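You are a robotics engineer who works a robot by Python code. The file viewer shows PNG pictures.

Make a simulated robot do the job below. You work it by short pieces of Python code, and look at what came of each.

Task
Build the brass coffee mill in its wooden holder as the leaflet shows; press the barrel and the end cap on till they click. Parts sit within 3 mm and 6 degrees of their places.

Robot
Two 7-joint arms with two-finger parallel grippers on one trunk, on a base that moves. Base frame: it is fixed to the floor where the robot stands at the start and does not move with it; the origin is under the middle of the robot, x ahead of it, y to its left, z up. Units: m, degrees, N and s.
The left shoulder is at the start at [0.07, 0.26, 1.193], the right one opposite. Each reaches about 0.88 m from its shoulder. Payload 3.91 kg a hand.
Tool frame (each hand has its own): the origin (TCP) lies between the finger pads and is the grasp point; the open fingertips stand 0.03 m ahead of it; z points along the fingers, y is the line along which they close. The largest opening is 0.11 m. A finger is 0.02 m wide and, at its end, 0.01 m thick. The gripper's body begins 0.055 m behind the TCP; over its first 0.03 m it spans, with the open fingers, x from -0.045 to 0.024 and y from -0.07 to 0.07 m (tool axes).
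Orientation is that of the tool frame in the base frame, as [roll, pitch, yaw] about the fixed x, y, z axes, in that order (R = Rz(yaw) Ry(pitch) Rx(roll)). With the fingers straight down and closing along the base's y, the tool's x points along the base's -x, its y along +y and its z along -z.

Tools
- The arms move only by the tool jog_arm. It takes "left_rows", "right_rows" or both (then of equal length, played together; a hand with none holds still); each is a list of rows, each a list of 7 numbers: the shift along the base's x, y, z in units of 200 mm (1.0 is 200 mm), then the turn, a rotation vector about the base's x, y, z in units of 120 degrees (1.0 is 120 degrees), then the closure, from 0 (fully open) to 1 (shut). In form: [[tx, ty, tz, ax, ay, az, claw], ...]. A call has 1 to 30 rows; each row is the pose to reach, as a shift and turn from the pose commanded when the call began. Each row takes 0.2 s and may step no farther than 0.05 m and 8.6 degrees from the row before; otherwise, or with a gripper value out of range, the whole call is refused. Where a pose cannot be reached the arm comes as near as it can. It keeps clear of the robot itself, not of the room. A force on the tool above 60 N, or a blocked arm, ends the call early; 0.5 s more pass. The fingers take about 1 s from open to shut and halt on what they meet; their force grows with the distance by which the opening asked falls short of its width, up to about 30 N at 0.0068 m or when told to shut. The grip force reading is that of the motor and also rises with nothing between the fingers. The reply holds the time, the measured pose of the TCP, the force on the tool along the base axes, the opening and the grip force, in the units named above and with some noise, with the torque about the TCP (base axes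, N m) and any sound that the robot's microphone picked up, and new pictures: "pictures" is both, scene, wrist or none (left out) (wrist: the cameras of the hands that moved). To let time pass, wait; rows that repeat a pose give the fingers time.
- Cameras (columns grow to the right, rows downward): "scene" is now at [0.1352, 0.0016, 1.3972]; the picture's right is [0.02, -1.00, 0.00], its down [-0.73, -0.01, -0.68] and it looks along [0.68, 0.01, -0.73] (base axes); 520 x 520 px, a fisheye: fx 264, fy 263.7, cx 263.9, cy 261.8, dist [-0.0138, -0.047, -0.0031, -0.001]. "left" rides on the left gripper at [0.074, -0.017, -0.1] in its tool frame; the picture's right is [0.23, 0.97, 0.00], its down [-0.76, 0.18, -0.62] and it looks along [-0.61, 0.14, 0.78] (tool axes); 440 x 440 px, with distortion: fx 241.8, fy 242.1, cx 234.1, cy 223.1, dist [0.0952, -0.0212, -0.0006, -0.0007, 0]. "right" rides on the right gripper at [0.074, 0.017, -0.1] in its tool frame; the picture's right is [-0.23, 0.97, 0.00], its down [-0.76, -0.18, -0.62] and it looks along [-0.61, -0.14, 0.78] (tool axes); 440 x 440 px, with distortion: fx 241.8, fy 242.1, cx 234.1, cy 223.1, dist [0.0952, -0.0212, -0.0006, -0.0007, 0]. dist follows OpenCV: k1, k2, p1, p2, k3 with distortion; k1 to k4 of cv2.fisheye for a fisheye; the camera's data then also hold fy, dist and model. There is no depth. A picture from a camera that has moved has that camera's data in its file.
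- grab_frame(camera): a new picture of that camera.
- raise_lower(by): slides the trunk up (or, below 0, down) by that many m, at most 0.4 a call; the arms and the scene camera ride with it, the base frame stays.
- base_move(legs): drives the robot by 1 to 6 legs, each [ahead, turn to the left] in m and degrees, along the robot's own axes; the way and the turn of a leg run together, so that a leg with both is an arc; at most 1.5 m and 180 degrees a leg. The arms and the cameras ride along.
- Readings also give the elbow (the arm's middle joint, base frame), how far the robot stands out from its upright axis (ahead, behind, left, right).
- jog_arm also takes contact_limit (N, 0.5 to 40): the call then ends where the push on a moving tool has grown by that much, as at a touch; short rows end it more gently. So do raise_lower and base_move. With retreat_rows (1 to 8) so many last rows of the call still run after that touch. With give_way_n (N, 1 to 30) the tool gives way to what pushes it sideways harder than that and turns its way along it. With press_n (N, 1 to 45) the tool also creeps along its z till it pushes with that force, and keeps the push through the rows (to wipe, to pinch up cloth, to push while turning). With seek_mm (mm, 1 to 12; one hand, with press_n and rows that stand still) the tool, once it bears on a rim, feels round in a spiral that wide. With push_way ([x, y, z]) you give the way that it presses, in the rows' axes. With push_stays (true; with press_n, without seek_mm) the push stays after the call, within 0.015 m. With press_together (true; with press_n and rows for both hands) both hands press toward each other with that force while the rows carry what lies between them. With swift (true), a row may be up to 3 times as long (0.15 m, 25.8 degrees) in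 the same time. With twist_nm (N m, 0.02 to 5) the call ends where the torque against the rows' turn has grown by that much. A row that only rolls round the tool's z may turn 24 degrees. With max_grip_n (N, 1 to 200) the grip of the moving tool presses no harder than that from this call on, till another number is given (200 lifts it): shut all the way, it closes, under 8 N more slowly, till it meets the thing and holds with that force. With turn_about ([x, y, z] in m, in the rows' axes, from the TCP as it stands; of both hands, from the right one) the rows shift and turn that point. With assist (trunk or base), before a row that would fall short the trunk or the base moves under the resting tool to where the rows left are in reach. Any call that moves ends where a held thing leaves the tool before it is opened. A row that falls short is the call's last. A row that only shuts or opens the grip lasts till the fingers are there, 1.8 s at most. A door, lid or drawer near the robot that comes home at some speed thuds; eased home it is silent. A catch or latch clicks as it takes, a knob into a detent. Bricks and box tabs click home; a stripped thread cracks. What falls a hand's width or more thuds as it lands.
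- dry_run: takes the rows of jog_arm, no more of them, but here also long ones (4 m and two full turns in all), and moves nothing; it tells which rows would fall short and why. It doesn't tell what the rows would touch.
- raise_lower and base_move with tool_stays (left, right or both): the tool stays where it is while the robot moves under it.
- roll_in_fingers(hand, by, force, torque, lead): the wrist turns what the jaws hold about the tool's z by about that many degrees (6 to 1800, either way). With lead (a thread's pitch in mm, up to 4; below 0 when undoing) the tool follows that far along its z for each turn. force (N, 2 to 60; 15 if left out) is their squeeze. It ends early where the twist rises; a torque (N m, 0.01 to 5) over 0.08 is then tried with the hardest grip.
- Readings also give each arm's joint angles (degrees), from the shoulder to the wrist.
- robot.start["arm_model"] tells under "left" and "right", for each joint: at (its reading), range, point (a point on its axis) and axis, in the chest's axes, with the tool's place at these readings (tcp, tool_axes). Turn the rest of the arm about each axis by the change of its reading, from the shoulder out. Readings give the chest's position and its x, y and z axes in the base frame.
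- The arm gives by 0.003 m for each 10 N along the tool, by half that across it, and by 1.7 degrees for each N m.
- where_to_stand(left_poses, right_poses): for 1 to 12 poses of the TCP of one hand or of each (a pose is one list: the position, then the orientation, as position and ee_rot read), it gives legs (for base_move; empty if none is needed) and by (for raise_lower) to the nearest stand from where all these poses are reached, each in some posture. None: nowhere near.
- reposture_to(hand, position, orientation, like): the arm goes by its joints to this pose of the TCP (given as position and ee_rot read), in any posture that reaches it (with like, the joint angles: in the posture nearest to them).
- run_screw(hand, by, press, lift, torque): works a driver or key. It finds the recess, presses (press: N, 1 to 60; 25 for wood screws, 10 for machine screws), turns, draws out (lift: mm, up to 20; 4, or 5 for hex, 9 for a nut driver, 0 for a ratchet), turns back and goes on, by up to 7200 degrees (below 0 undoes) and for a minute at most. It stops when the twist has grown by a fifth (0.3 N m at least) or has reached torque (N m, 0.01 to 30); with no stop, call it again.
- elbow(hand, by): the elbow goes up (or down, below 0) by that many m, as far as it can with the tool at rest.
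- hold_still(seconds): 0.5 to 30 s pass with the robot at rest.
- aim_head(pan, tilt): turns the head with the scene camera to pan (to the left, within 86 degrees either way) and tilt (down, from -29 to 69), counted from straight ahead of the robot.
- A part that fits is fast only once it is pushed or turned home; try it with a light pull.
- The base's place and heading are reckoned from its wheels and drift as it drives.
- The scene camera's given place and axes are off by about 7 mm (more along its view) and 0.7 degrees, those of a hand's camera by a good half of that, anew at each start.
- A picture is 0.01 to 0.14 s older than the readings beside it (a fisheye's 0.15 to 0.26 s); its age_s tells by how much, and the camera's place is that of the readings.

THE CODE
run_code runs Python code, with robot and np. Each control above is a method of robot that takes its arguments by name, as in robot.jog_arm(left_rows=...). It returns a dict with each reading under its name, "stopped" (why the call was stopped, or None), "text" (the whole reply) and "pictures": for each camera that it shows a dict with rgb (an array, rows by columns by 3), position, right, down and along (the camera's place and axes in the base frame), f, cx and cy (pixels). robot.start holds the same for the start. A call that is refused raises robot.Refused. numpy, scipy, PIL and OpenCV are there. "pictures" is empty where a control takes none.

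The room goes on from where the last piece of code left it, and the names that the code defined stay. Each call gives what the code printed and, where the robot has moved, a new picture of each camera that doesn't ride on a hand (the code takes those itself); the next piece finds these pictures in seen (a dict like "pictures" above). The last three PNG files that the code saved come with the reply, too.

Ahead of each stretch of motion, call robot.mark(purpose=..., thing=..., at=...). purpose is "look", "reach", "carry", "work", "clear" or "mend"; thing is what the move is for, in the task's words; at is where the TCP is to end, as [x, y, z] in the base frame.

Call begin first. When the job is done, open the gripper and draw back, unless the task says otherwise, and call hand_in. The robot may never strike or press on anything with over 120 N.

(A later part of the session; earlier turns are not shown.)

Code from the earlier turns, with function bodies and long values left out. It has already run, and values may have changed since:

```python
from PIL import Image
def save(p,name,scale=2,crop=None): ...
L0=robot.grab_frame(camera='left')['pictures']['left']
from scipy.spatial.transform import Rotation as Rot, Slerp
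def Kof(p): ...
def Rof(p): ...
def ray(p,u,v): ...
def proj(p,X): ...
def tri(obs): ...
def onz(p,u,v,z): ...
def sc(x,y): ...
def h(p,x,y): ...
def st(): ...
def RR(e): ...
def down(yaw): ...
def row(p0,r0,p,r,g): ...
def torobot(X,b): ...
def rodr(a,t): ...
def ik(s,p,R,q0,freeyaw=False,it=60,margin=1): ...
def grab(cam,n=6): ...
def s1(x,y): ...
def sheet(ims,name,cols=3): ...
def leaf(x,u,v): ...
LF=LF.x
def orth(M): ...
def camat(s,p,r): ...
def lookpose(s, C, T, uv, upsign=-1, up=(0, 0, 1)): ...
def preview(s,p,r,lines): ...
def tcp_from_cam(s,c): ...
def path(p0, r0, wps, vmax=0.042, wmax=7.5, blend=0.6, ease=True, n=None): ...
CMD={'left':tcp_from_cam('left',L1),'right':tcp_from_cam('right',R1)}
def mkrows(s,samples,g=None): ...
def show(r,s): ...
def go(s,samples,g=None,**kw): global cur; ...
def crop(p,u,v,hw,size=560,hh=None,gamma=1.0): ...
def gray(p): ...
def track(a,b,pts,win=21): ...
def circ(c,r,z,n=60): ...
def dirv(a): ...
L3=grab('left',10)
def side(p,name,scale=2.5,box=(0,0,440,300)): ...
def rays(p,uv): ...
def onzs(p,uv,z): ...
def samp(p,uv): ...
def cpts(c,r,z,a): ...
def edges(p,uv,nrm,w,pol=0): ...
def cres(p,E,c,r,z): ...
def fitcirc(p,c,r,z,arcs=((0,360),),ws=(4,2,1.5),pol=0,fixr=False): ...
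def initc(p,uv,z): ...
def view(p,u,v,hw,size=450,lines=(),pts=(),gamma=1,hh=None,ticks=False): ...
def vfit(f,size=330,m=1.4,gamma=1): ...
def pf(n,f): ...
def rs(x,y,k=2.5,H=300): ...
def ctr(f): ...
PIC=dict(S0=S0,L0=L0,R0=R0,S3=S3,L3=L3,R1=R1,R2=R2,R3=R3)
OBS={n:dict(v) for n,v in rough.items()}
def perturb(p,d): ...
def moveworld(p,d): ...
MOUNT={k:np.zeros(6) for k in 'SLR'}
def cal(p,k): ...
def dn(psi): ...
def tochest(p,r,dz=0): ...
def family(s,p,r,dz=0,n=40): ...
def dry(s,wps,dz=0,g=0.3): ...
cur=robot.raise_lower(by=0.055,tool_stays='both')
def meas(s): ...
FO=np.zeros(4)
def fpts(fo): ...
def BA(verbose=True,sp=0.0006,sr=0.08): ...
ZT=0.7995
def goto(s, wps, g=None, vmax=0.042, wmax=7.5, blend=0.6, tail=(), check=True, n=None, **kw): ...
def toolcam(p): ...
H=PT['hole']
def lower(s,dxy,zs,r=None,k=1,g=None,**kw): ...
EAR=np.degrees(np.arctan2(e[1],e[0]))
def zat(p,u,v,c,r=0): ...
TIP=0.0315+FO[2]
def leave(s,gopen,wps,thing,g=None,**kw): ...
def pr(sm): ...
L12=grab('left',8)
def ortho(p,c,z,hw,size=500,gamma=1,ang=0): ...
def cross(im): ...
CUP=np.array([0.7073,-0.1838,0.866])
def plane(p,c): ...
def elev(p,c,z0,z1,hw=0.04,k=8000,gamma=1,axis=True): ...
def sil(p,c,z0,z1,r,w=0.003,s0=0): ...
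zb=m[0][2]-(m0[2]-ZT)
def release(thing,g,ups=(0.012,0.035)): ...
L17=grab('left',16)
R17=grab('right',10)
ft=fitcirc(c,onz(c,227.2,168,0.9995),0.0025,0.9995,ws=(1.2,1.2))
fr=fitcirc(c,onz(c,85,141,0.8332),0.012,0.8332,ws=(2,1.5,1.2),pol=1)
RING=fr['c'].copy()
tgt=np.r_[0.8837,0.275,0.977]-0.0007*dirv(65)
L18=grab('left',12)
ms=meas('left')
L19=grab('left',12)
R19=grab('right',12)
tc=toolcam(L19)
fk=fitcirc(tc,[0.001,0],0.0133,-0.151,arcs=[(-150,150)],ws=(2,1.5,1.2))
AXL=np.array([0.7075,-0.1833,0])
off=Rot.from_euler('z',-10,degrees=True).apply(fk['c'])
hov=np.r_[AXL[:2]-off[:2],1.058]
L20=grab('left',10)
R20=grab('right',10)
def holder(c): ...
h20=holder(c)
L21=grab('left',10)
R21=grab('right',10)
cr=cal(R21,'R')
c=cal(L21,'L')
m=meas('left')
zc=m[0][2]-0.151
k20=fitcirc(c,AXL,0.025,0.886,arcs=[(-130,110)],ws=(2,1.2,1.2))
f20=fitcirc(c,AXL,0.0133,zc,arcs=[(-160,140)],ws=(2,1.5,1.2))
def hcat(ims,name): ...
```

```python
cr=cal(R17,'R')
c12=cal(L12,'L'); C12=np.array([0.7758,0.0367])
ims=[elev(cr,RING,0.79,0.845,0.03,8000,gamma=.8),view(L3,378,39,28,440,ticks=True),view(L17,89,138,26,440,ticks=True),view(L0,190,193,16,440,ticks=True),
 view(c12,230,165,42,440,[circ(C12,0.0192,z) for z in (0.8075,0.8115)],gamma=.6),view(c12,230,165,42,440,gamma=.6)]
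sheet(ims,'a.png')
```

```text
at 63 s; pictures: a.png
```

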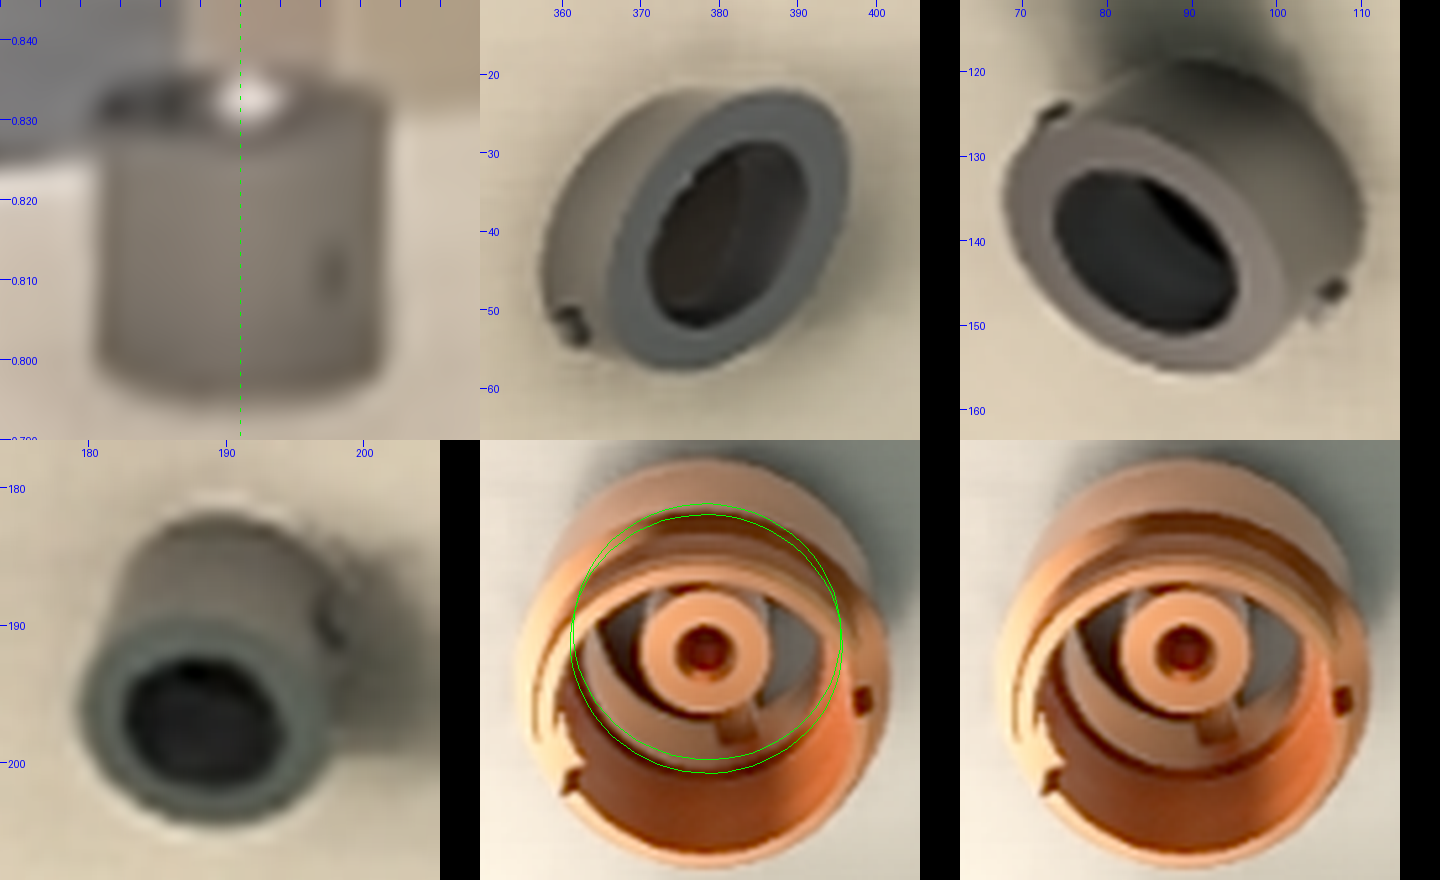

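```python
def tl(alpha,phi): return RR([180,-alpha,phi])
KT=np.array([FO[0]-0.0096,0,TIP])
def gpose(c,zk,alpha,phi,fwd=0.0015):
    r=tl(alpha,phi); return np.r_[c[0],c[1],zk]+fwd*dirv(phi)-r.apply(KT),r
CMD['left']=meas('left'); p0=CMD['left'][0]
for al in (55,60):
  for ph in (-10,-25,-40):
    g=gpose(RING,0.822,al,ph+18)
    w=[(p0+[0,0,0.07],dn(-10)),([0.69,0.1,1.02],tl(35,ph+10)),(g[0]+[0,0,.03],g[1]),g,(g[0]+[0,0,.1],g[1]),gpose(AXL+[0,.15,0],1.09,al,ph+5),gpose(AXL,1.085,al,ph),gpose(AXL,0.99,al,ph),gpose(AXL,0.896,al,ph)]
    print(al,ph,dry('left',w))
```

```text
55 -10 left hand would fall short: row 2, 3, 4, 5, 6, 7, 9 (row 2: joint 3, 4 at its end (1 is at the shoulder); short by 0.051 m and 6.0 degrees; another po
55 -25 left hand would fall short: row 2, 3, 4, 5, 6, 7, 8 (row 2: joint 3, 4 at its end (1 is at the shoulder); short by 0.051 m and 6.0 degrees; another po
55 -40 left hand would fall short: row 2, 6, 7, 8, 9 (row 2: joint 3, 4 at its end (1 is at the shoulder); short by 0.025 m and 3.0 degrees; another posture 
60 -10 left hand would fall short: row 2, 3, 4, 5, 6, 7, 8, 9 (row 2: joint 3, 4 at its end (1 is at the shoulder); short by 0.051 m and 6.0 degrees; another
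60 -25 left hand would fall short: row 2, 3, 4, 5, 6, 7, 8, 9 (row 2: joint 3, 4 at its end (1 is at the shoulder); short by 0.051 m and 6.0 degrees; another
60 -40 left hand would fall short: row 2, 6, 7, 8, 9 (row 2: joint 3, 4 at its end (1 is at the shoulder); short by 0.025 m and 3.0 degrees; another posture
at 63 s; pictures: scene
```

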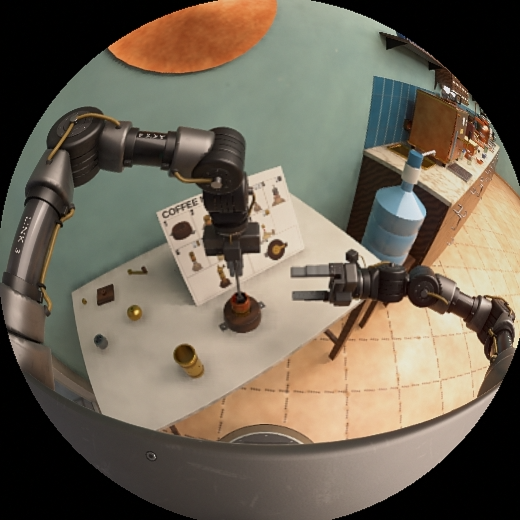

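```python
for al in (60,):
  for ph in (-60,-69.5,-80,-90):
    g=gpose(RING,0.822,al,ph+18)
    w=[(p0+[0,0,0.07],dn(-10)),([0.73,0.1,1.0],tl(35,ph+25)),(g[0]+[0,0,.03],g[1]),g,(g[0]+[0,0,.04],g[1]),gpose([0.76,0.1],0.98,al,ph+8),gpose([0.74,-0.08],1.09,al,ph+3),gpose(AXL,1.085,al,ph),gpose(AXL,0.99,al,ph),gpose(AXL,0.896,al,ph)]
    print(al,ph,dry('left',w))
```

```text
60 -60 every row is in reach
60 -69.5 every row is in reach
60 -80 every row is in reach
60 -90 every row is in reach
at 63 s; pictures: scene
```

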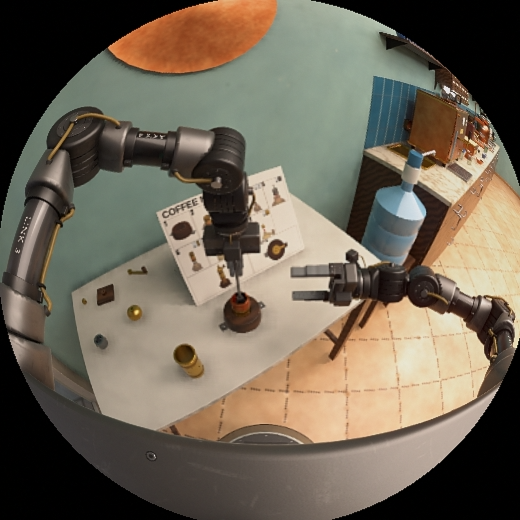

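```python
release('shaft',0.45,ups=(0.015,0.045,0.068))
L22=grab('left',16); R22=grab('right',16)
PH=-51.3; g=gpose(RING,0.822,60,PH)
robot.mark(purpose='reach',thing='burr ring',at=list(g[0]))
goto('left',[([0.73,0.1,1.02],tl(35,-42)),(g[0]+[0.005,-0.01,.06],g[1]),(g[0]+[0,0,.022],g[1])])
L23=grab('left',10); R23=grab('right',16); save(L23,'l.png'); side(R23,'r.png',3,(100,0,440,260)); print(cur['left_elbow'])
```

```text
t 64.7 stopped: None | pos [0.7058, -0.1842, 1.0878] rot [179.9, 0.0, -10.3] F [0.4, 0.8, -0.2] T [-0.01, -0.01, -0.02] w 0.0609 gf 0.0 q [117.7, 8.0, -113.1, 96.9, -67.8, 25.0, 3.7]
    left joints allow a turn about the tool's z of : [190.0, -170.0]
    tcp(cam) [ 0.7063 -0.1841  1.089 ] err mm [-0.2937  0.0039 -2.3689] deg [-0.01  0.1  -0.32]
t 68.2 stopped: None | pos [0.6795, 0.2803, 0.8658] rot [-180.0, -59.9, -51.4] F [-0.3, -1.5, 0.6] T [-0.04, 0.0, 0.01] w 0.0609 gf 0.1 q [64.8, 90.7, -131.7, 102.2, 28.4, 20.5, -116.7]
    left joints allow a turn about the tool's z of : [50.0, -280.0]
    tcp(cam) [0.6793 0.2825 0.8664] err mm [-0.1415  0.7457  0.0477] deg [ 0.12  0.03 -0.07]
[0.4369, 0.4763, 1.2242]
at 68 s; pictures: scene, l.png, r.png
```

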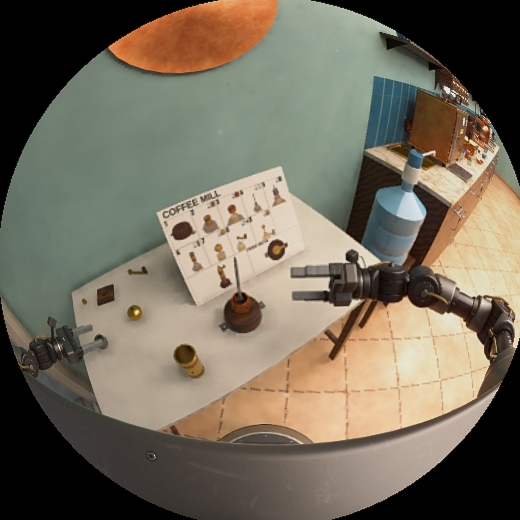

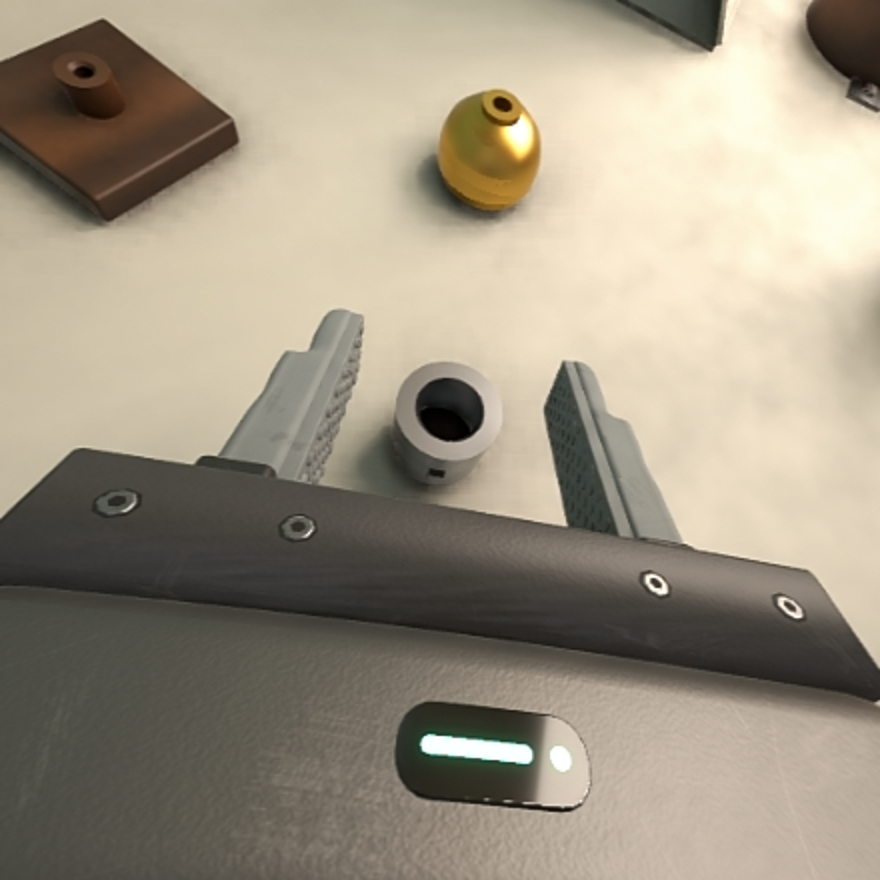

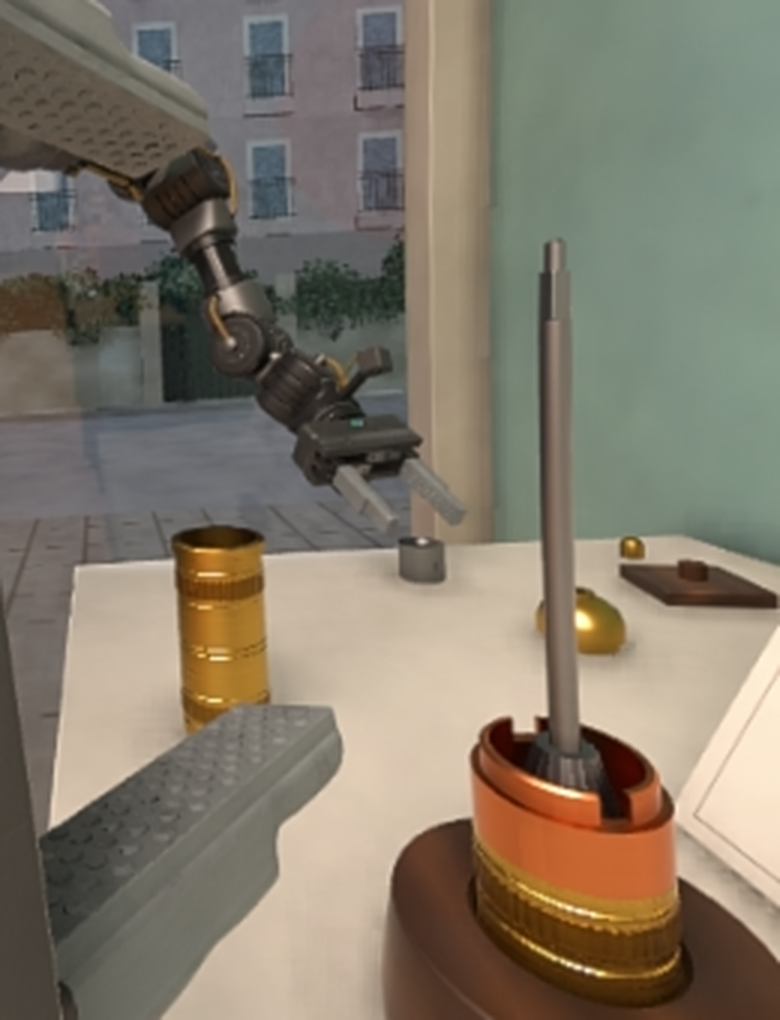

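```python
c=cal(L23,'L')
fo=fitcirc(c,RING,0.0185,0.833,ws=(3,1.5,1.2)); pf('ring outer',fo)
fi=fitcirc(c,RING,0.0122,0.833,ws=(3,1.5,1.2),pol=1); pf('ring inner',fi)
fd=fitcirc(c,onz(c,250.7,52,0.8366),0.0048,0.8366,ws=(1.5,1.2),pol=1); pf('dome hole',fd)
PIC['L17']=L17;PIC['L23']=L23
OBS['burrtop']['L23']=ctr(fi)[1:];OBS['burrtop']['L17']=ctr(fr)[1:];OBS['tip']['L17']=ctr(ft)[1:];OBS['domehole']['L23']=ctr(fd)[1:]
M_old={k:v.copy() for k,v in MOUNT.items()}; FO_old=FO.copy()
PT2,CAM2=BA(); M_new={k:v.copy() for k,v in MOUNT.items()}; FO_new=FO.copy(); MOUNT.update(M_old); FO[:]=FO_old
def box(c,ang,r0,r1,hw,z): e=dirv(ang);n=dirv(ang+90);o=np.r_[c[0],c[1],z];return np.array([o+e*a+n*b for a,b in[(r0,-hw),(r1,-hw),(r1,hw),(r0,hw),(r0,-hw)]])
sheet([vfit(fo,500,1.6),cross(ortho(c,fi['c'],0.819,0.028,500,ang=PH-90)),view(c,245,75,36,500,[circ(fd['c'],fd['r'],0.8366)])],'a.png')
```

```text
ring outer [0.691  0.2662 0.833 ] r 0.0187 med 0.10 inl 89/90
ring inner [0.691  0.2661 0.833 ] r 0.0121 med 0.10 inl 90/90
dome hole [0.781  0.149  0.8366] r 0.0043 med 0.05 inl 90/90
S [ 6.1  2.3 -6.2] [-0.52 -0.63  0.08] sd [2.  2.3 1.6] [0.18 0.16 0.12]
L [ 3.3  3.2 -4.4] [-0.01 -0.05 -0.37] sd [0.5 0.7 0.8] [0.13 0.09 0.06]
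R [-2.  -0.2  0.7] [-0.12  0.08 -0.06] sd [1.2 1.  1.1] [0.12 0.14 0.12]
base [-0.0018  0.0013 -0.0086] FO [ 1.0529  0.0982 -2.0181 -0.3833] fres [-0.3 -0.   0.  -0.   0.2  0.1  0.1 -0.3  0.3  0.2  0.2  0.4 -0.2 -0.1 -0.4 -0.1] cost 39.54352246189468
{'L0': 1.1, 'L10': 1.8, 'L17': 0.9, 'L23': 0.6, 'L3': 0.3, 'L4': 0.6, 'L6': 0.7, 'R0': 0.5, 'R1': 1.2, 'R2': 1.1, 'R3': 1.5, 'S0': 0.5, 'S3': 0.4}
ear1 [ 0.684  -0.1239  0.8037] sd [0.5 0.5 0.8] {'S3': 0.3, 'L3': 0.3, 'R1': 0.2, 'R0': 0.5, 'S0': 0.3, 'L6': 0.4, 'L10': 0.2}
ear2 [ 0.7293 -0.2449  0.8023] sd [0.6 0.6 1.2] {'S3': 0.4, 'R1': 0.2, 'L10': 0.1}
bl [ 0.768  -0.0572  0.8039] sd [0.4 0.5 0.7] {'S3': 0.1, 'L3': 0.9, 'R1': 0.3, 'R3': 0.1, 'L0': 0.2, 'R0': 0.7, 'S0': 0.2, 'L6': 0.3, 'L10': 0.2}
above [ 0.9002 -0.3399  0.8423] sd [1.2 0.9 1.4] {'S3': 0.3, 'L3': 0.4, 'R1': 0.1, 'R2': 0.2}
tip [0.8834 0.2741 0.9977] sd [0.5 0.6 0.9] {'S3': 0.4, 'L3': 0.2, 'R3': 0.4, 'S0': 0.5, 'L17': 0.1}
domehole [0.7817 0.147  0.8356] sd [0.5 0.5 0.7] {'S3': 0.4, 'L3': 0.2, 'R3': 0.3, 'L0': 0.1, 'L23': 0.2}
burrtop [0.6913 0.2654 0.8324] sd [0.5 0.5 0.8] {'S3': 0.2, 'L3': 0.1, 'R3': 0.1, 'L0': 0.3, 'S0': 0.5, 'L23': 0.1, 'L17': 0.2}
tBL [0.9333 0.4578 0.7965] sd [2.6 3.1 3.6] {'S3': 0.2, 'L3': 0.0, 'S0': 0.2}
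hole [ 0.7074 -0.1848  0.837 ] sd [0.5 0.6 0.8] {'L3': 0.0, 'R3': 0.1, 'S3': 0.1, 'R0': 0.3, 'S0': 0.1}
cuptop [0.5697 0.127  0.8539] sd [0.5 0.6 0.9] {'L0': 0.1, 'S3': 0.4, 'S0': 0.1, 'R3': 0.5, 'L4': 0.1}
bartop [ 0.5722 -0.0281  0.9087] sd [0.7 0.8 0.9] {'R0': 0.5, 'S3': 0.5, 'S0': 0.4, 'R3': 0.1}
at 68 s; pictures: a.png
```

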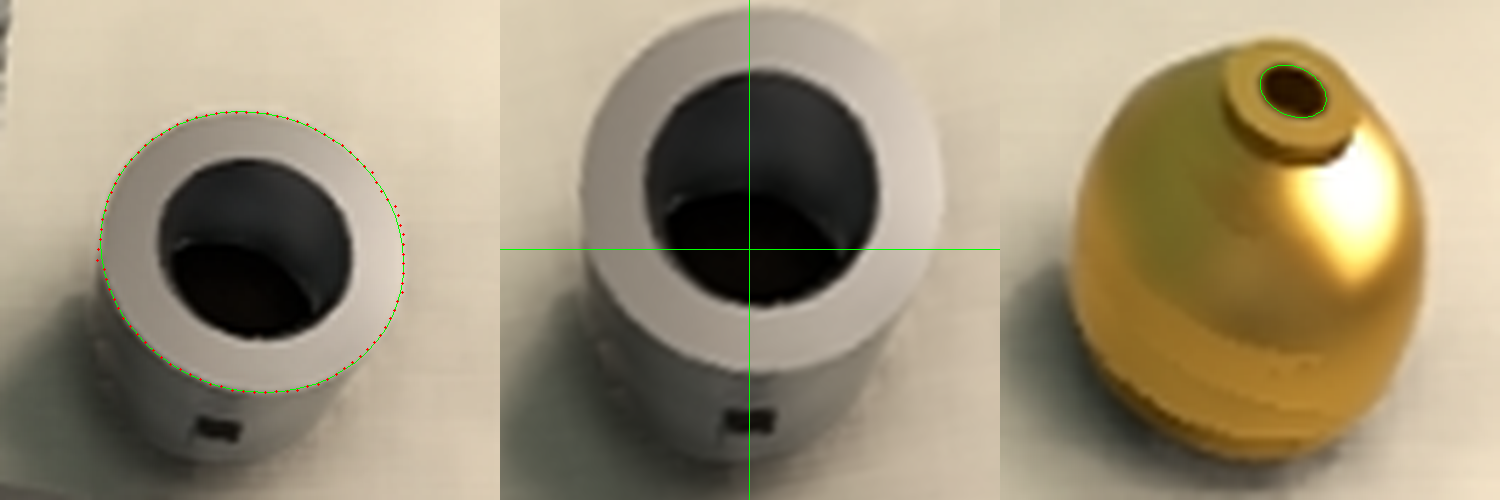

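```python
g=gpose(fi['c'],0.8218,60,PH)
robot.mark(purpose='reach',thing='burr ring',at=list(g[0]))
goto('left',[g],vmax=0.012,tail=[1.0])
L24=grab('left',6); c=cal(L24,'L'); m=meas('left'); f=fitcirc(c,fi['c'],0.0121,0.833,ws=(3,1.5,1.2),pol=1); pf('ring',f)
RT=m[1].inv().apply(f['c']-m[0]); print('ring top in tool',RT,'corner',m[0]+m[1].apply(KT)-f['c'])
assert 0.033<cur['left_gripper_width']<0.039
def hold(X,r,off): return np.array(X)-r.apply(off),r
RA=m[1]; RB=Rot.from_euler('z',EAR-PH,degrees=True)*tl(60,PH); RM=Slerp([0,1],Rot.concatenate([RA,RB]))
robot.mark(purpose='carry',thing='burr ring',at=list(hold([*AXL[:2],0.907],RB,RT)[0]))
goto('left',[(m[0]+[0,0,0.04],RA),hold([0.76,0.1,0.99],RM(0.5),RT),hold([0.735,-0.08,1.105],RM(0.9),RT),hold([AXL[0],AXL[1],1.108],RB,RT),hold([AXL[0],AXL[1],1.092],RB,RT)],vmax=0.028)
L25=grab('left',6);R25=grab('right',6); c=cal(L25,'L'); m=meas('left'); X=m[0]+m[1].apply(RT); f=fitcirc(c,X,0.0121,X[2],ws=(3,1.5,1.2),pol=1); pf('ring',f);print(X)
hcat([elev(cal(R25,'R'),CUP,1.0,1.13,k=5000),view(L25,225,190,85,650)],'a.png')
```

```text
t 70.5 stopped: None | pos [0.6794, 0.2795, 0.843] rot [-179.6, -60.1, -51.8] F [0.4, 0.4, -0.2] T [0.0, 0.0, -0.01] w 0.0365 gf 30.2 q [53.7, 86.9, -125.6, 98.7, 34.4, 20.0, -115.4]
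    left joints allow a turn about the tool's z of : [50.0, -280.0]
    tcp(cam) [0.6795 0.2826 0.8434] err mm [ 0.7564  1.3328 -0.7289] deg [ 0.05 -0.17 -0.07]
ring [0.6913 0.2675 0.833 ] r 0.0121 med 0.10 inl 90/90
ring top in tool [0.0005 0.0003 0.0218] corner [ 0.0014 -0.0013 -0.0119]
t 75.5 stopped: None | pos [0.6996, -0.1679, 1.1028] rot [179.5, -60.2, -68.9] F [-0.8, -0.1, -0.6] T [0.02, -0.02, -0.01] w 0.0365 gf 29.8 q [88.4, 46.5, -89.8, 131.7, -33.3, -27.8, -74.1]
    left joints allow a turn about the tool's z of : [90.0, -240.0]
    tcp(cam) [ 0.7007 -0.1668  1.1035] err mm [-0.3417 -1.4884  1.0772] deg [-0.24  0.16  0.13]
ring [ 0.7072 -0.1847  1.0931] r 0.0122 med 0.10 inl 88/90
[ 0.7072 -0.1848  1.0931]
at 75 s; pictures: scene, a.png
```

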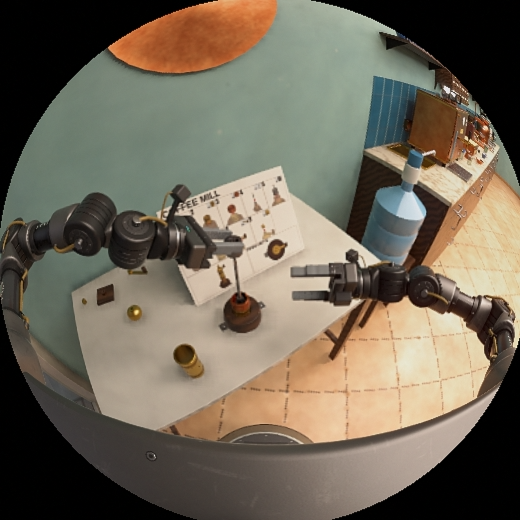

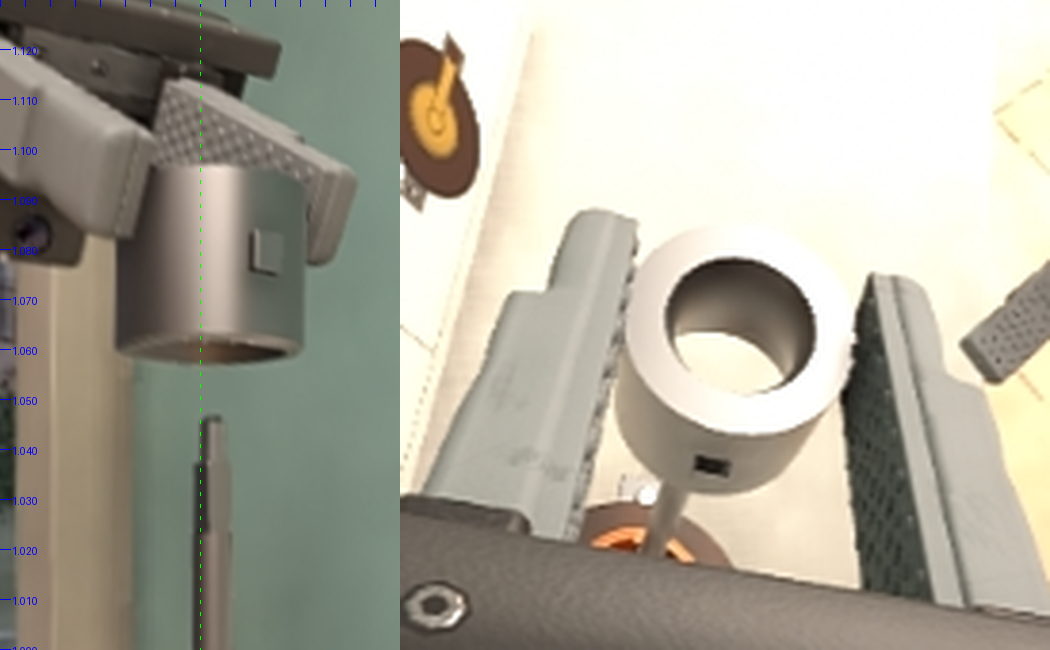

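```python
goto('left',[hold([AXL[0]-0.0003,AXL[1]-0.0007,0.933],RB,RT)],vmax=0.02)
L26=grab('left',10);R26=grab('right',10); c=cal(L26,'L'); cr=cal(R26,'R'); m=meas('left'); X=m[0]+m[1].apply(RT); f=fitcirc(c,X,0.0187,X[2],ws=(2,1.5,1.2)); pf('ring',f);print(X)
k=fitcirc(c,AXL,0.025,0.886,arcs=[(20,200)],ws=(2.5,1.2,1.2)); pf('carrier shoulder',k)
k2=fitcirc(c,k['c'],0.022,0.894,arcs=[(20,200)],ws=(1.5,1.2,1.2)); pf('carrier rim',k2)
print('ring',sil(cr,CUP,X[2]-0.031,X[2]-0.022,0.0187,s0=0.0017),'carrier',sil(cr,CUP,0.869,0.883,0.025,s0=0.0017))
hcat([elev(cr,CUP,0.86,0.95,k=7000),view(c,225,205,50,630,[circ(q['c'],q['r'],q['c'][2]) for q in (f,k,k2)])],'a.png')
hcat([cross(ortho(c,X,X[2]-0.013,0.028,500,ang=EAR-90)),cross(ortho(c,k2['c'],0.894,0.028,500,ang=EAR-90))],'b.png')
```

```text
t 77.8 stopped: None | pos [0.7005, -0.166, 0.9429] rot [179.5, -60.1, -68.8] F [-0.7, -0.1, -1.6] T [0.02, 0.0, 0.02] w 0.0365 gf 30.0 q [62.1, 45.8, -93.0, 120.6, -9.7, -28.9, -107.7]
    left joints allow a turn about the tool's z of : [60.0, -280.0]
    tcp(cam) [ 0.7004 -0.1649  0.9425] err mm [-0.3192  1.1342 -0.9342] deg [-0.23  0.24  0.21]
ring [ 0.7068 -0.1829  0.9321] r 0.0187 med 0.18 inl 79/89
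[ 0.7069 -0.1829  0.9321]
carrier shoulder [ 0.7074 -0.1843  0.886 ] r 0.0248 med 0.12 inl 38/45
carrier rim [ 0.7066 -0.1839  0.894 ] r 0.0211 med 0.23 inl 35/45
ring [ 1.48 18.73] carrier [ 2.28 24.72]
at 78 s; pictures: scene, a.png, b.png
```

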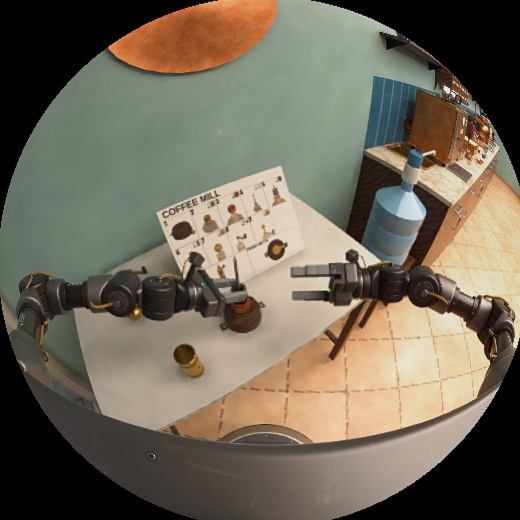

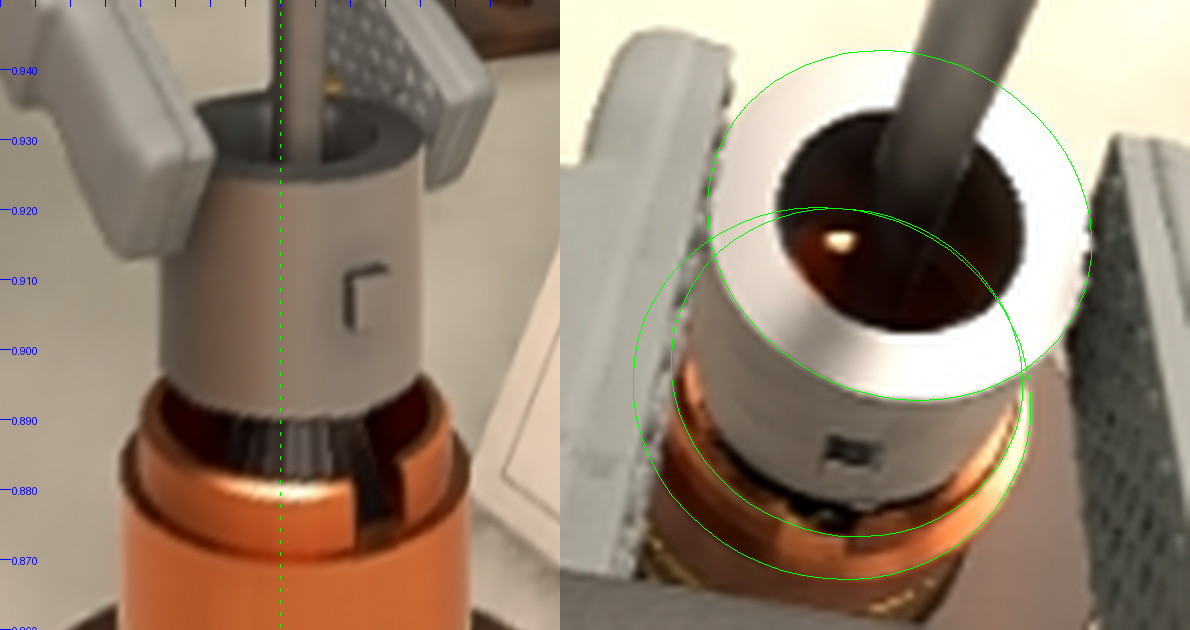

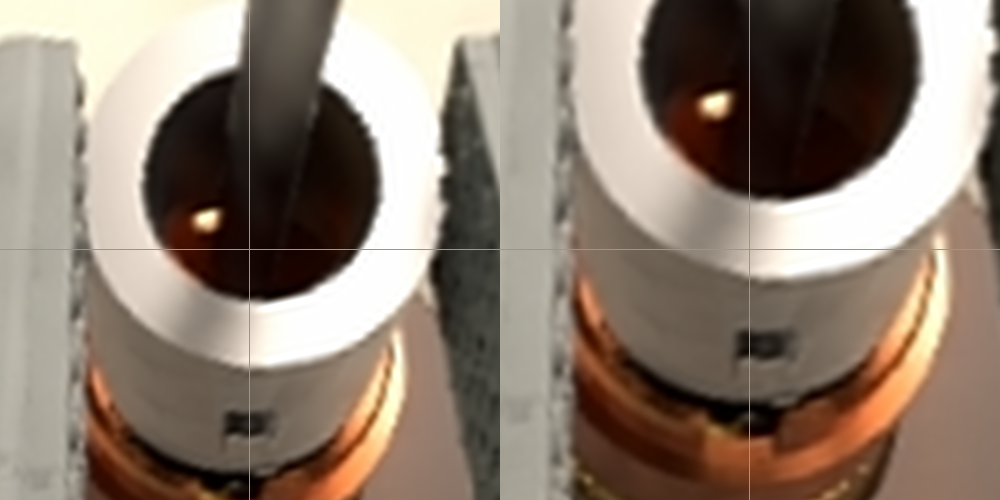

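```python
lower('left',(0.00065,-0.0012),np.r_[0.9415,0.9395,0.9375,0.9355,0.933,0.930,0.927,0.925,0.923,np.arange(0.921,0.910,-0.0015)],contact_limit=6)
L27=grab('left',8);R27=grab('right',8); c=cal(L27,'L'); cr=cal(R27,'R'); m=meas('left'); X=m[0]+m[1].apply(RT); f=fitcirc(c,X,0.0121,X[2],ws=(2,1.5,1.2)); pf('ring',f);print(X)
hcat([elev(cr,CUP,0.86,0.95,k=7000),view(c,225,205,50,630)],'a.png')
```

```text
t 81.7 stopped: stopped in row 17 (left hand): the force on the tool changed by as much as was asked; the commanded pose now lies on the row's line, as far along as the tool got | pos [0.702, -0.1687, 0.9155] rot [179.9, -60.5, -69.3] F [-0.4, 0.3, 0.5] T [-0.01, -0.03, -0.02] w 0.0365 gf 29.9 q [59.3, 44.8, -94.6, 117.3, -5.2, -27.1, -112.2]
    left joints allow a turn about the tool's z of : [60.0, -290.0]
    stopped in row 17 (left hand) : the force on the tool changed by as much as was asked; the commanded pose now lies on the row's line, as far along as the tool got
    tcp(cam) [ 0.7015 -0.1661  0.9161] err mm [ 0.3927 -0.0615  5.5932] deg [-0.18 -0.31 -0.08]
ring [ 0.708  -0.1841  0.9058] r 0.0121 med 0.11 inl 88/90
[ 0.708  -0.1842  0.9058]
at 82 s; pictures: scene, a.png
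```

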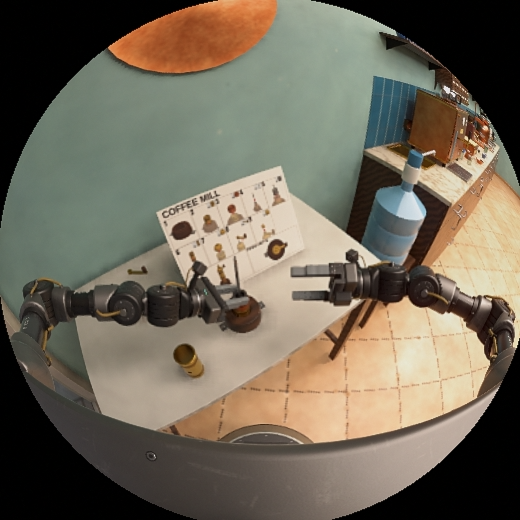

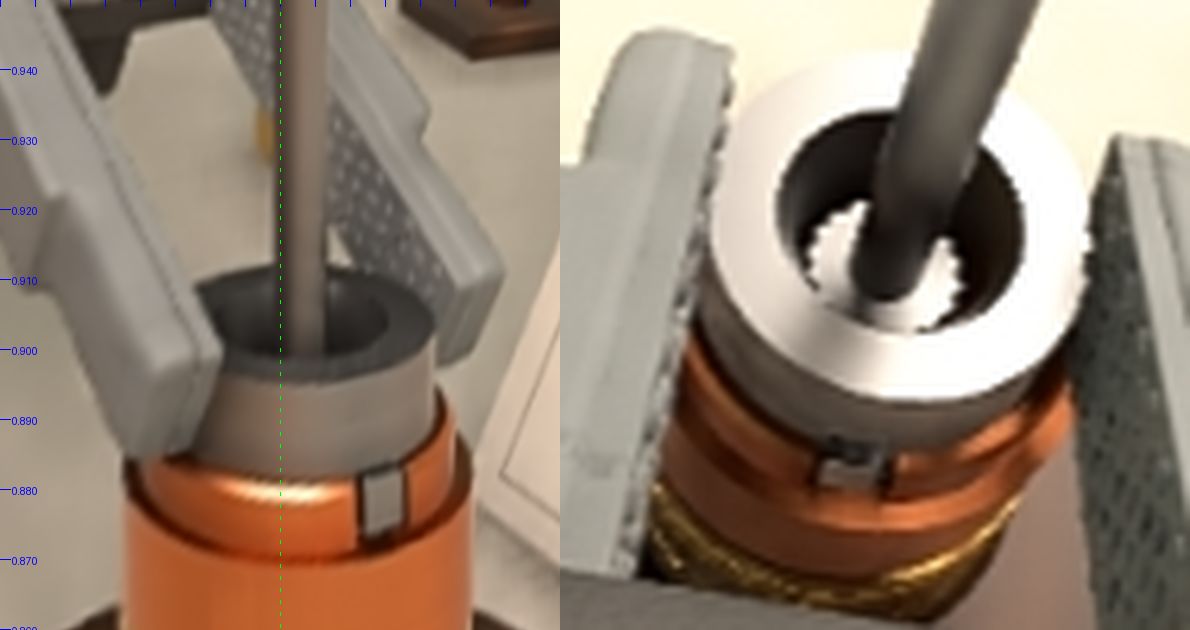

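```python
def boxpts(x0,x1,y0,y1,z0,z1,d=0.008): return np.array(np.meshgrid(*[np.linspace(a,b,int((b-a)/d)+2) for a,b in((x0,x1),(y0,y1),(z0,z1))])).reshape(3,-1).T
def hand(w): return np.r_[boxpts(-.01,.01,w/2,w/2+.016,-.055,.03),boxpts(-.01,.01,-w/2-.016,-w/2,-.055,.03),boxpts(-.045,.024,-.07,.07,-.1,-.055),boxpts(-.05,.05,-.05,.05,-.24,-.1,.015),boxpts(.055,.105,-.042,.008,-.135,-.085)]
def dcyl(P,c,r,z1): return np.hypot(np.maximum(np.linalg.norm(P[:,:2]-np.array(c)[:2],axis=1)-r,0),np.maximum(P[:,2]-z1,0)).min()
LP=leaf(LF,*[a.ravel() for a in np.meshgrid(np.linspace(0,1,42),np.linspace(0,1,31))])
from scipy.spatial import cKDTree
LT=cKDTree(LP)
def clear(sm,w,obs,extra=None):
    Hp=hand(w) if extra is None else np.r_[hand(w),extra]; P=np.concatenate([p+r.apply(Hp) for p,r in sm]); pr_,rr_=meas('right')
    out={k:round(float(dcyl(P,*o)),3) for k,o in obs.items()}; out['leaflet']=round(float(LT.query(P)[0].min()),3); out['table']=round(float(P[:,2].min()-ZT),3); out['right']=round(float(cKDTree(pr_+rr_.apply(hand(.11)*[1,-1,1])).query(P)[0].min()),3); return out
B=PT2['bartop']; p,r=CMD['left']=meas('left'); zt=r.apply([0,0,1])
back=[(p,r),(p-0.012*zt+[0,0,.003],r),(p-0.04*zt+[0,0,.012],r)]
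wps=[([0.655,-0.09,1.0],tl(42,-60)),([B[0]+.008,B[1]-.008,0.975],tl(5,-33)),([B[0],B[1],0.951],dn(-30))]
sm=back+path(*back[-1],wps); cl=clear(sm[1:],0.076,dict(shaft=(AXL,.004,1.048),barrel=(B,.027,.909))); print(cl,dry('left',sm))
assert min(cl.values())>0.008 and dry('left',sm).startswith('every')
robot.mark(purpose='clear',thing='burr ring',at=list(back[-1][0])); go('left',back,0.3)
robot.mark(purpose='reach',thing='barrel',at=[B[0],B[1],0.9164]); goto('left',wps)
L28=grab('left',8);R28=grab('right',12); save(L28,'l.png'); side(R28,'r.png',3,(100,0,440,260))
```

```text
{'shaft': 0.034, 'barrel': 0.016, 'leaflet': 0.079, 'table': 0.102, 'right': 0.1} every row is in reach
t 83.2 stopped: None | pos [0.6882, -0.1349, 0.9489] rot [-179.5, -60.1, -69.8] F [-0.7, -0.6, 0.0] T [0.01, 0.0, -0.03] w 0.0765 gf 0.0 q [61.9, 51.0, -93.8, 125.1, -8.6, -28.6, -109.3]
    left joints allow a turn about the tool's z of : [60.0, -280.0]
    tcp(cam) [ 0.6878 -0.1343  0.949 ] err mm [-1.3854 -0.7534  1.1851] deg [ 0.4  -0.21  0.04]
t 85.8 stopped: None | pos [0.5756, -0.0297, 0.9488] rot [180.0, 0.3, -30.1] F [-0.2, -0.6, 0.2] T [0.02, 0.02, 0.01] w 0.0765 gf 0.1 q [109.4, 19.1, -128.4, 139.6, -55.0, -10.0, 6.6]
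    left joints allow a turn about the tool's z of : [180.0, -160.0]
    tcp(cam) [ 0.5735 -0.0283  0.9493] err mm [ 1.3544 -0.2707 -1.7466] deg [0.11 0.17 0.01]
at 86 s; pictures: scene, l.png, r.png
```

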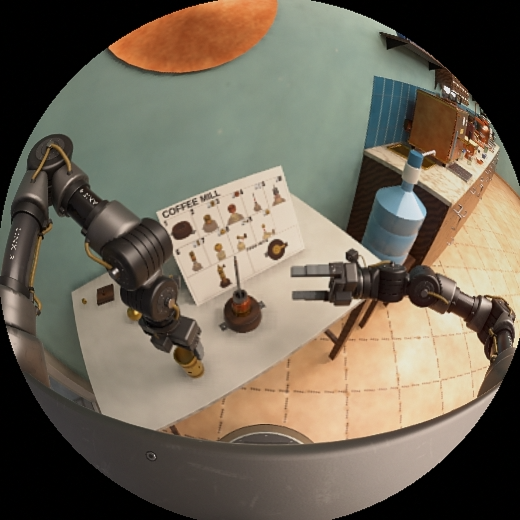

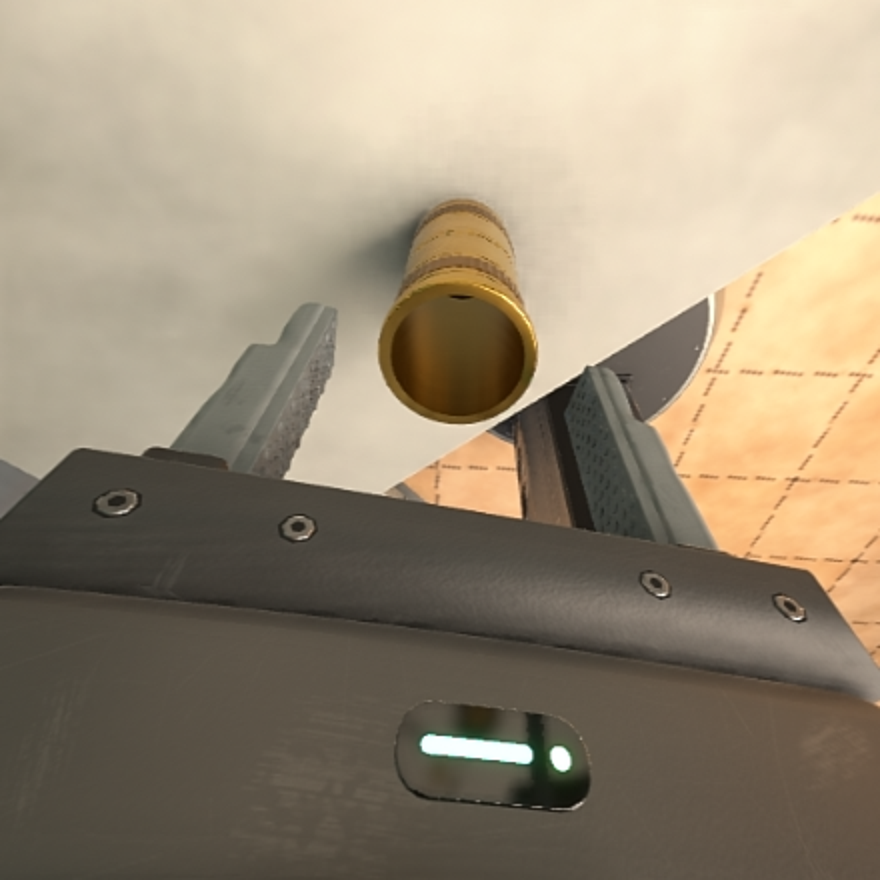

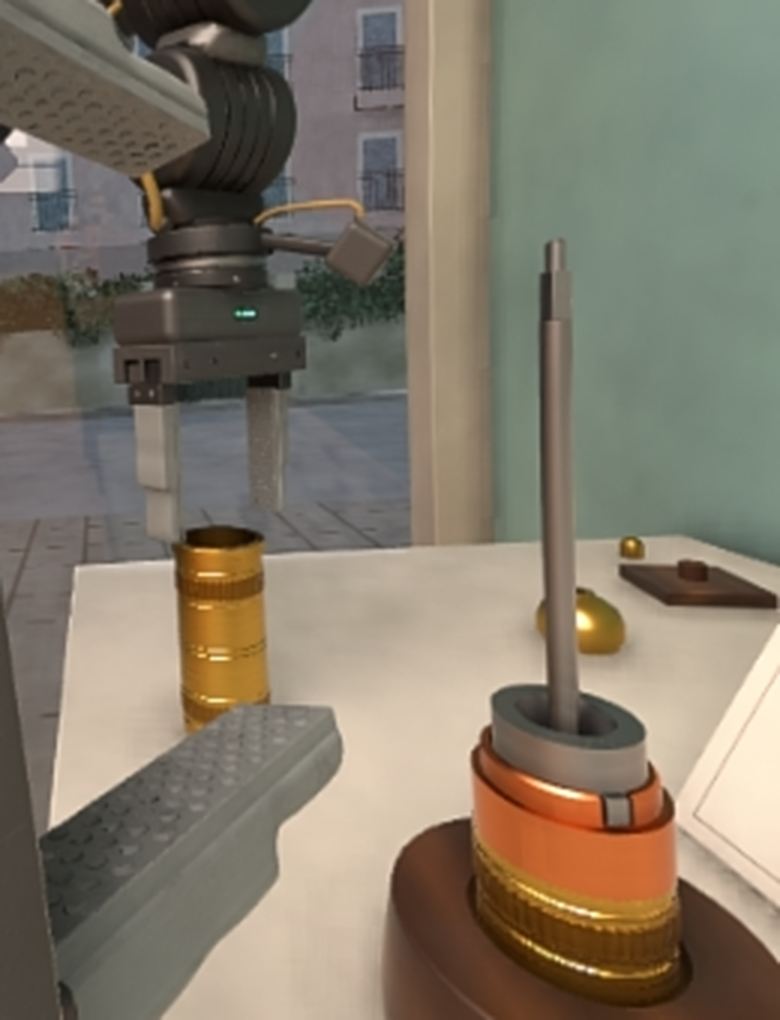

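```python
c=cal(L28,'L'); f=fitcirc(c,B,0.0222,0.909,pol=1,ws=(2,1.5,1.2)); pf('barrel inner',f); f2=fitcirc(c,f['c'],0.026,0.908,ws=(2,1.5,1.2)); pf('outer',f2)
assert np.linalg.norm(f['c'][:2]-B[:2])<0.003 and np.linalg.norm(f['c'][:2]-f2['c'][:2])<0.001
tgt=np.r_[f['c'][:2],0.9174]-0.0007*dirv(-30)
robot.mark(purpose='reach',thing='barrel',at=list(tgt))
goto('left',[(tgt,dn(-30))],vmax=0.015,tail=[1.0])
L29=grab('left',6); m=meas('left'); zb=0.909-m[0][2]; fi=fitcirc(toolcam(L29),[0.0007,0],0.0222,zb,ws=(2,1.5,1.2),pol=1); pf('in hand',fi)
assert 0.048<cur['left_gripper_width']<0.054
BT=fi['c']*[1,-1,-1]; BB=BT+m[1].inv().apply([0,0,ZT-0.909]); print(BT,BB)
RB=Rot.from_euler('z',20,degrees=True)*m[1]
robot.mark(purpose='carry',thing='barrel',at=list(hold([*AXL[:2],0.886],RB,BB)[0]))
goto('left',[(m[0]+[0.002,-0.002,0.04],m[1]),([0.625,-0.07,1.12],dn(-22)),([0.665,-0.125,1.195],dn(-15)),hold([*AXL[:2],1.078],RB,BB),hold([*AXL[:2],1.058],RB,BB)],vmax=0.028)
L30=grab('left',6);R30=grab('right',6); pf('in hand',fitcirc(toolcam(L30),fi['c'],0.0222,zb,ws=(1.5,1.2),pol=1))
hcat([elev(cal(R30,'R'),CUP,1.0,1.19,k=3500),view(L30,225,170,95,660)],'a.png')
```

```text
barrel inner [ 0.572  -0.0288  0.909 ] r 0.0232 med 0.39 inl 46/66
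outer [ 0.5729 -0.0283  0.908 ] r 0.0259 med 0.49 inl 53/89
Traceback (most recent call last):
  File "code58", line 3, in <module>
    assert np.linalg.norm(f['c'][:2]-B[:2])<0.003 and np.linalg.norm(f['c'][:2]-f2['c'][:2])<0.001
           ^^^^^^^^^^^^^^^^^^^^^^^^^^^^^^^^^^^^^^^^^^^^^^^^^^^^^^^^^^^^^^^^^^^^^^^^^^^^^^^^^^^^^^^
AssertionError
at 86 s; pictures: none, as the robot has not moved
```

```python
f=fitcirc(c,*initc(c,np.array([(391,350),(458,294),(526,355),(460,415)])/2,0.909),pol=1,ws=(1.2,1.2,1.2)); pf('barrel inner',f)
f2=fitcirc(c,f['c'],0.026,0.909,ws=(1.5,1.2,1.2),arcs=[(30,270)],pol=np.array([0,0,1.])); pf('outer',f2)
hcat([vfit(f,500),vfit(f2,500)],'a.png')
```

```text
barrel inner [ 0.5703 -0.0268  0.909 ] r 0.0225 med 0.10 inl 85/86
outer [ 0.5707 -0.0269  0.909 ] r 0.0266 med 0.09 inl 58/60
at 86 s; pictures: a.png
```

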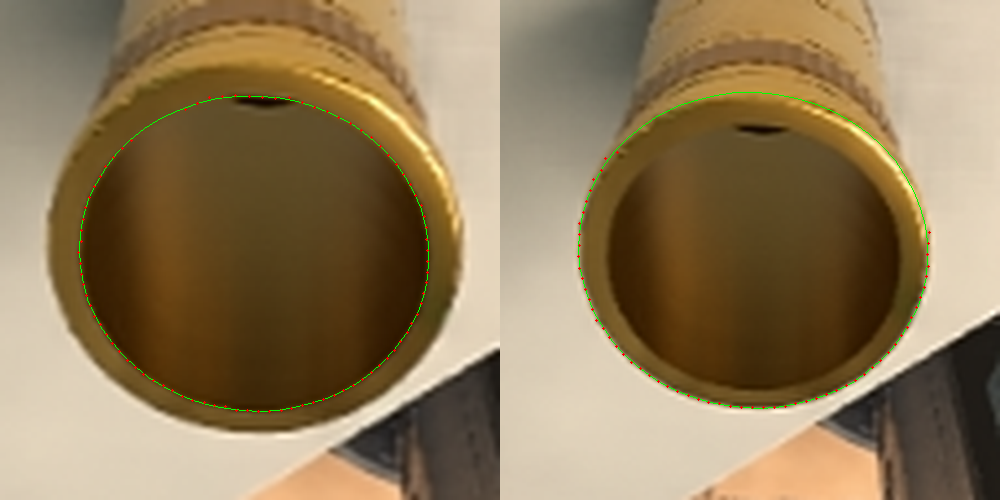

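```python
tgt=np.r_[0.5705,-0.0269,0.9174]-0.0007*dirv(-30)
robot.mark(purpose='reach',thing='barrel',at=list(tgt))
goto('left',[(tgt,dn(-30))],vmax=0.015,tail=[1.0])
L29=grab('left',6); m=meas('left'); zb=0.909-m[0][2]; fi=fitcirc(toolcam(L29),[0.0007,-0.0003],0.0224,zb,ws=(1.5,1.2,1.2),pol=1); pf('in hand',fi)
hcat([vfit(fi,500)],'b.png')
assert 0.048<cur['left_gripper_width']<0.054 and fi['rms']<0.2
BT=fi['c']*[1,-1,-1]; BB=BT+m[1].inv().apply([0,0,ZT-0.909]); print(BT,BB)
RB=Rot.from_euler('z',20,degrees=True)*m[1]
robot.mark(purpose='carry',thing='barrel',at=list(hold([*AXL[:2],0.886],RB,BB)[0]))
goto('left',[(m[0]+[0.002,-0.002,0.04],m[1]),([0.625,-0.07,1.12],dn(-22)),([0.665,-0.125,1.195],dn(-15)),hold([*AXL[:2],1.078],RB,BB),hold([*AXL[:2],1.058],RB,BB)],vmax=0.028)
L30=grab('left',6);R30=grab('right',6); pf('in hand',fitcirc(toolcam(L30),fi['c'],0.0222,zb,ws=(1.5,1.2),pol=1))
hcat([elev(cal(R30,'R'),CUP,1.0,1.19,k=3500),view(L30,225,170,95,660)],'a.png')
```

```text
t 88.0 stopped: None | pos [0.5718, -0.0272, 0.9181] rot [-179.9, -0.2, -29.8] F [-0.6, -0.4, 0.4] T [0.02, -0.02, -0.05] w 0.0534 gf 29.7 q [102.1, 19.7, -127.2, 138.0, -58.5, -15.6, 6.0]
    left joints allow a turn about the tool's z of : [180.0, -160.0]
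    tcp(cam) [ 0.5702 -0.0264  0.9197] err mm [0.322  0.159  2.2724] deg [ 0.03 -0.27  0.17]
in hand [-0.0001 -0.0007 -0.0107] r 0.0228 med 0.11 inl 81/85
[-0.0001  0.0007  0.0107] [-0.0005  0.001   0.1202]
t 91.7 stopped: None | pos [0.7097, -0.1862, 1.1757] rot [-180.0, 0.2, -9.9] F [-0.9, -0.3, -3.6] T [-0.02, 0.0, 0.02] w 0.0534 gf 30.0 q [130.1, 6.2, -116.9, 92.9, -66.1, 38.8, 1.2]
    left joints allow a turn about the tool's z of : [190.0, -170.0]
    tcp(cam) [ 0.7088 -0.1854  1.1777] err mm [ 1.1421 -2.6831 -0.5166] deg [-0.13  0.44 -0.06]
in hand [-0.0007 -0.0006 -0.0107] r 0.0223 med 0.23 inl 66/75
at 92 s; pictures: scene, b.png, a.png
```

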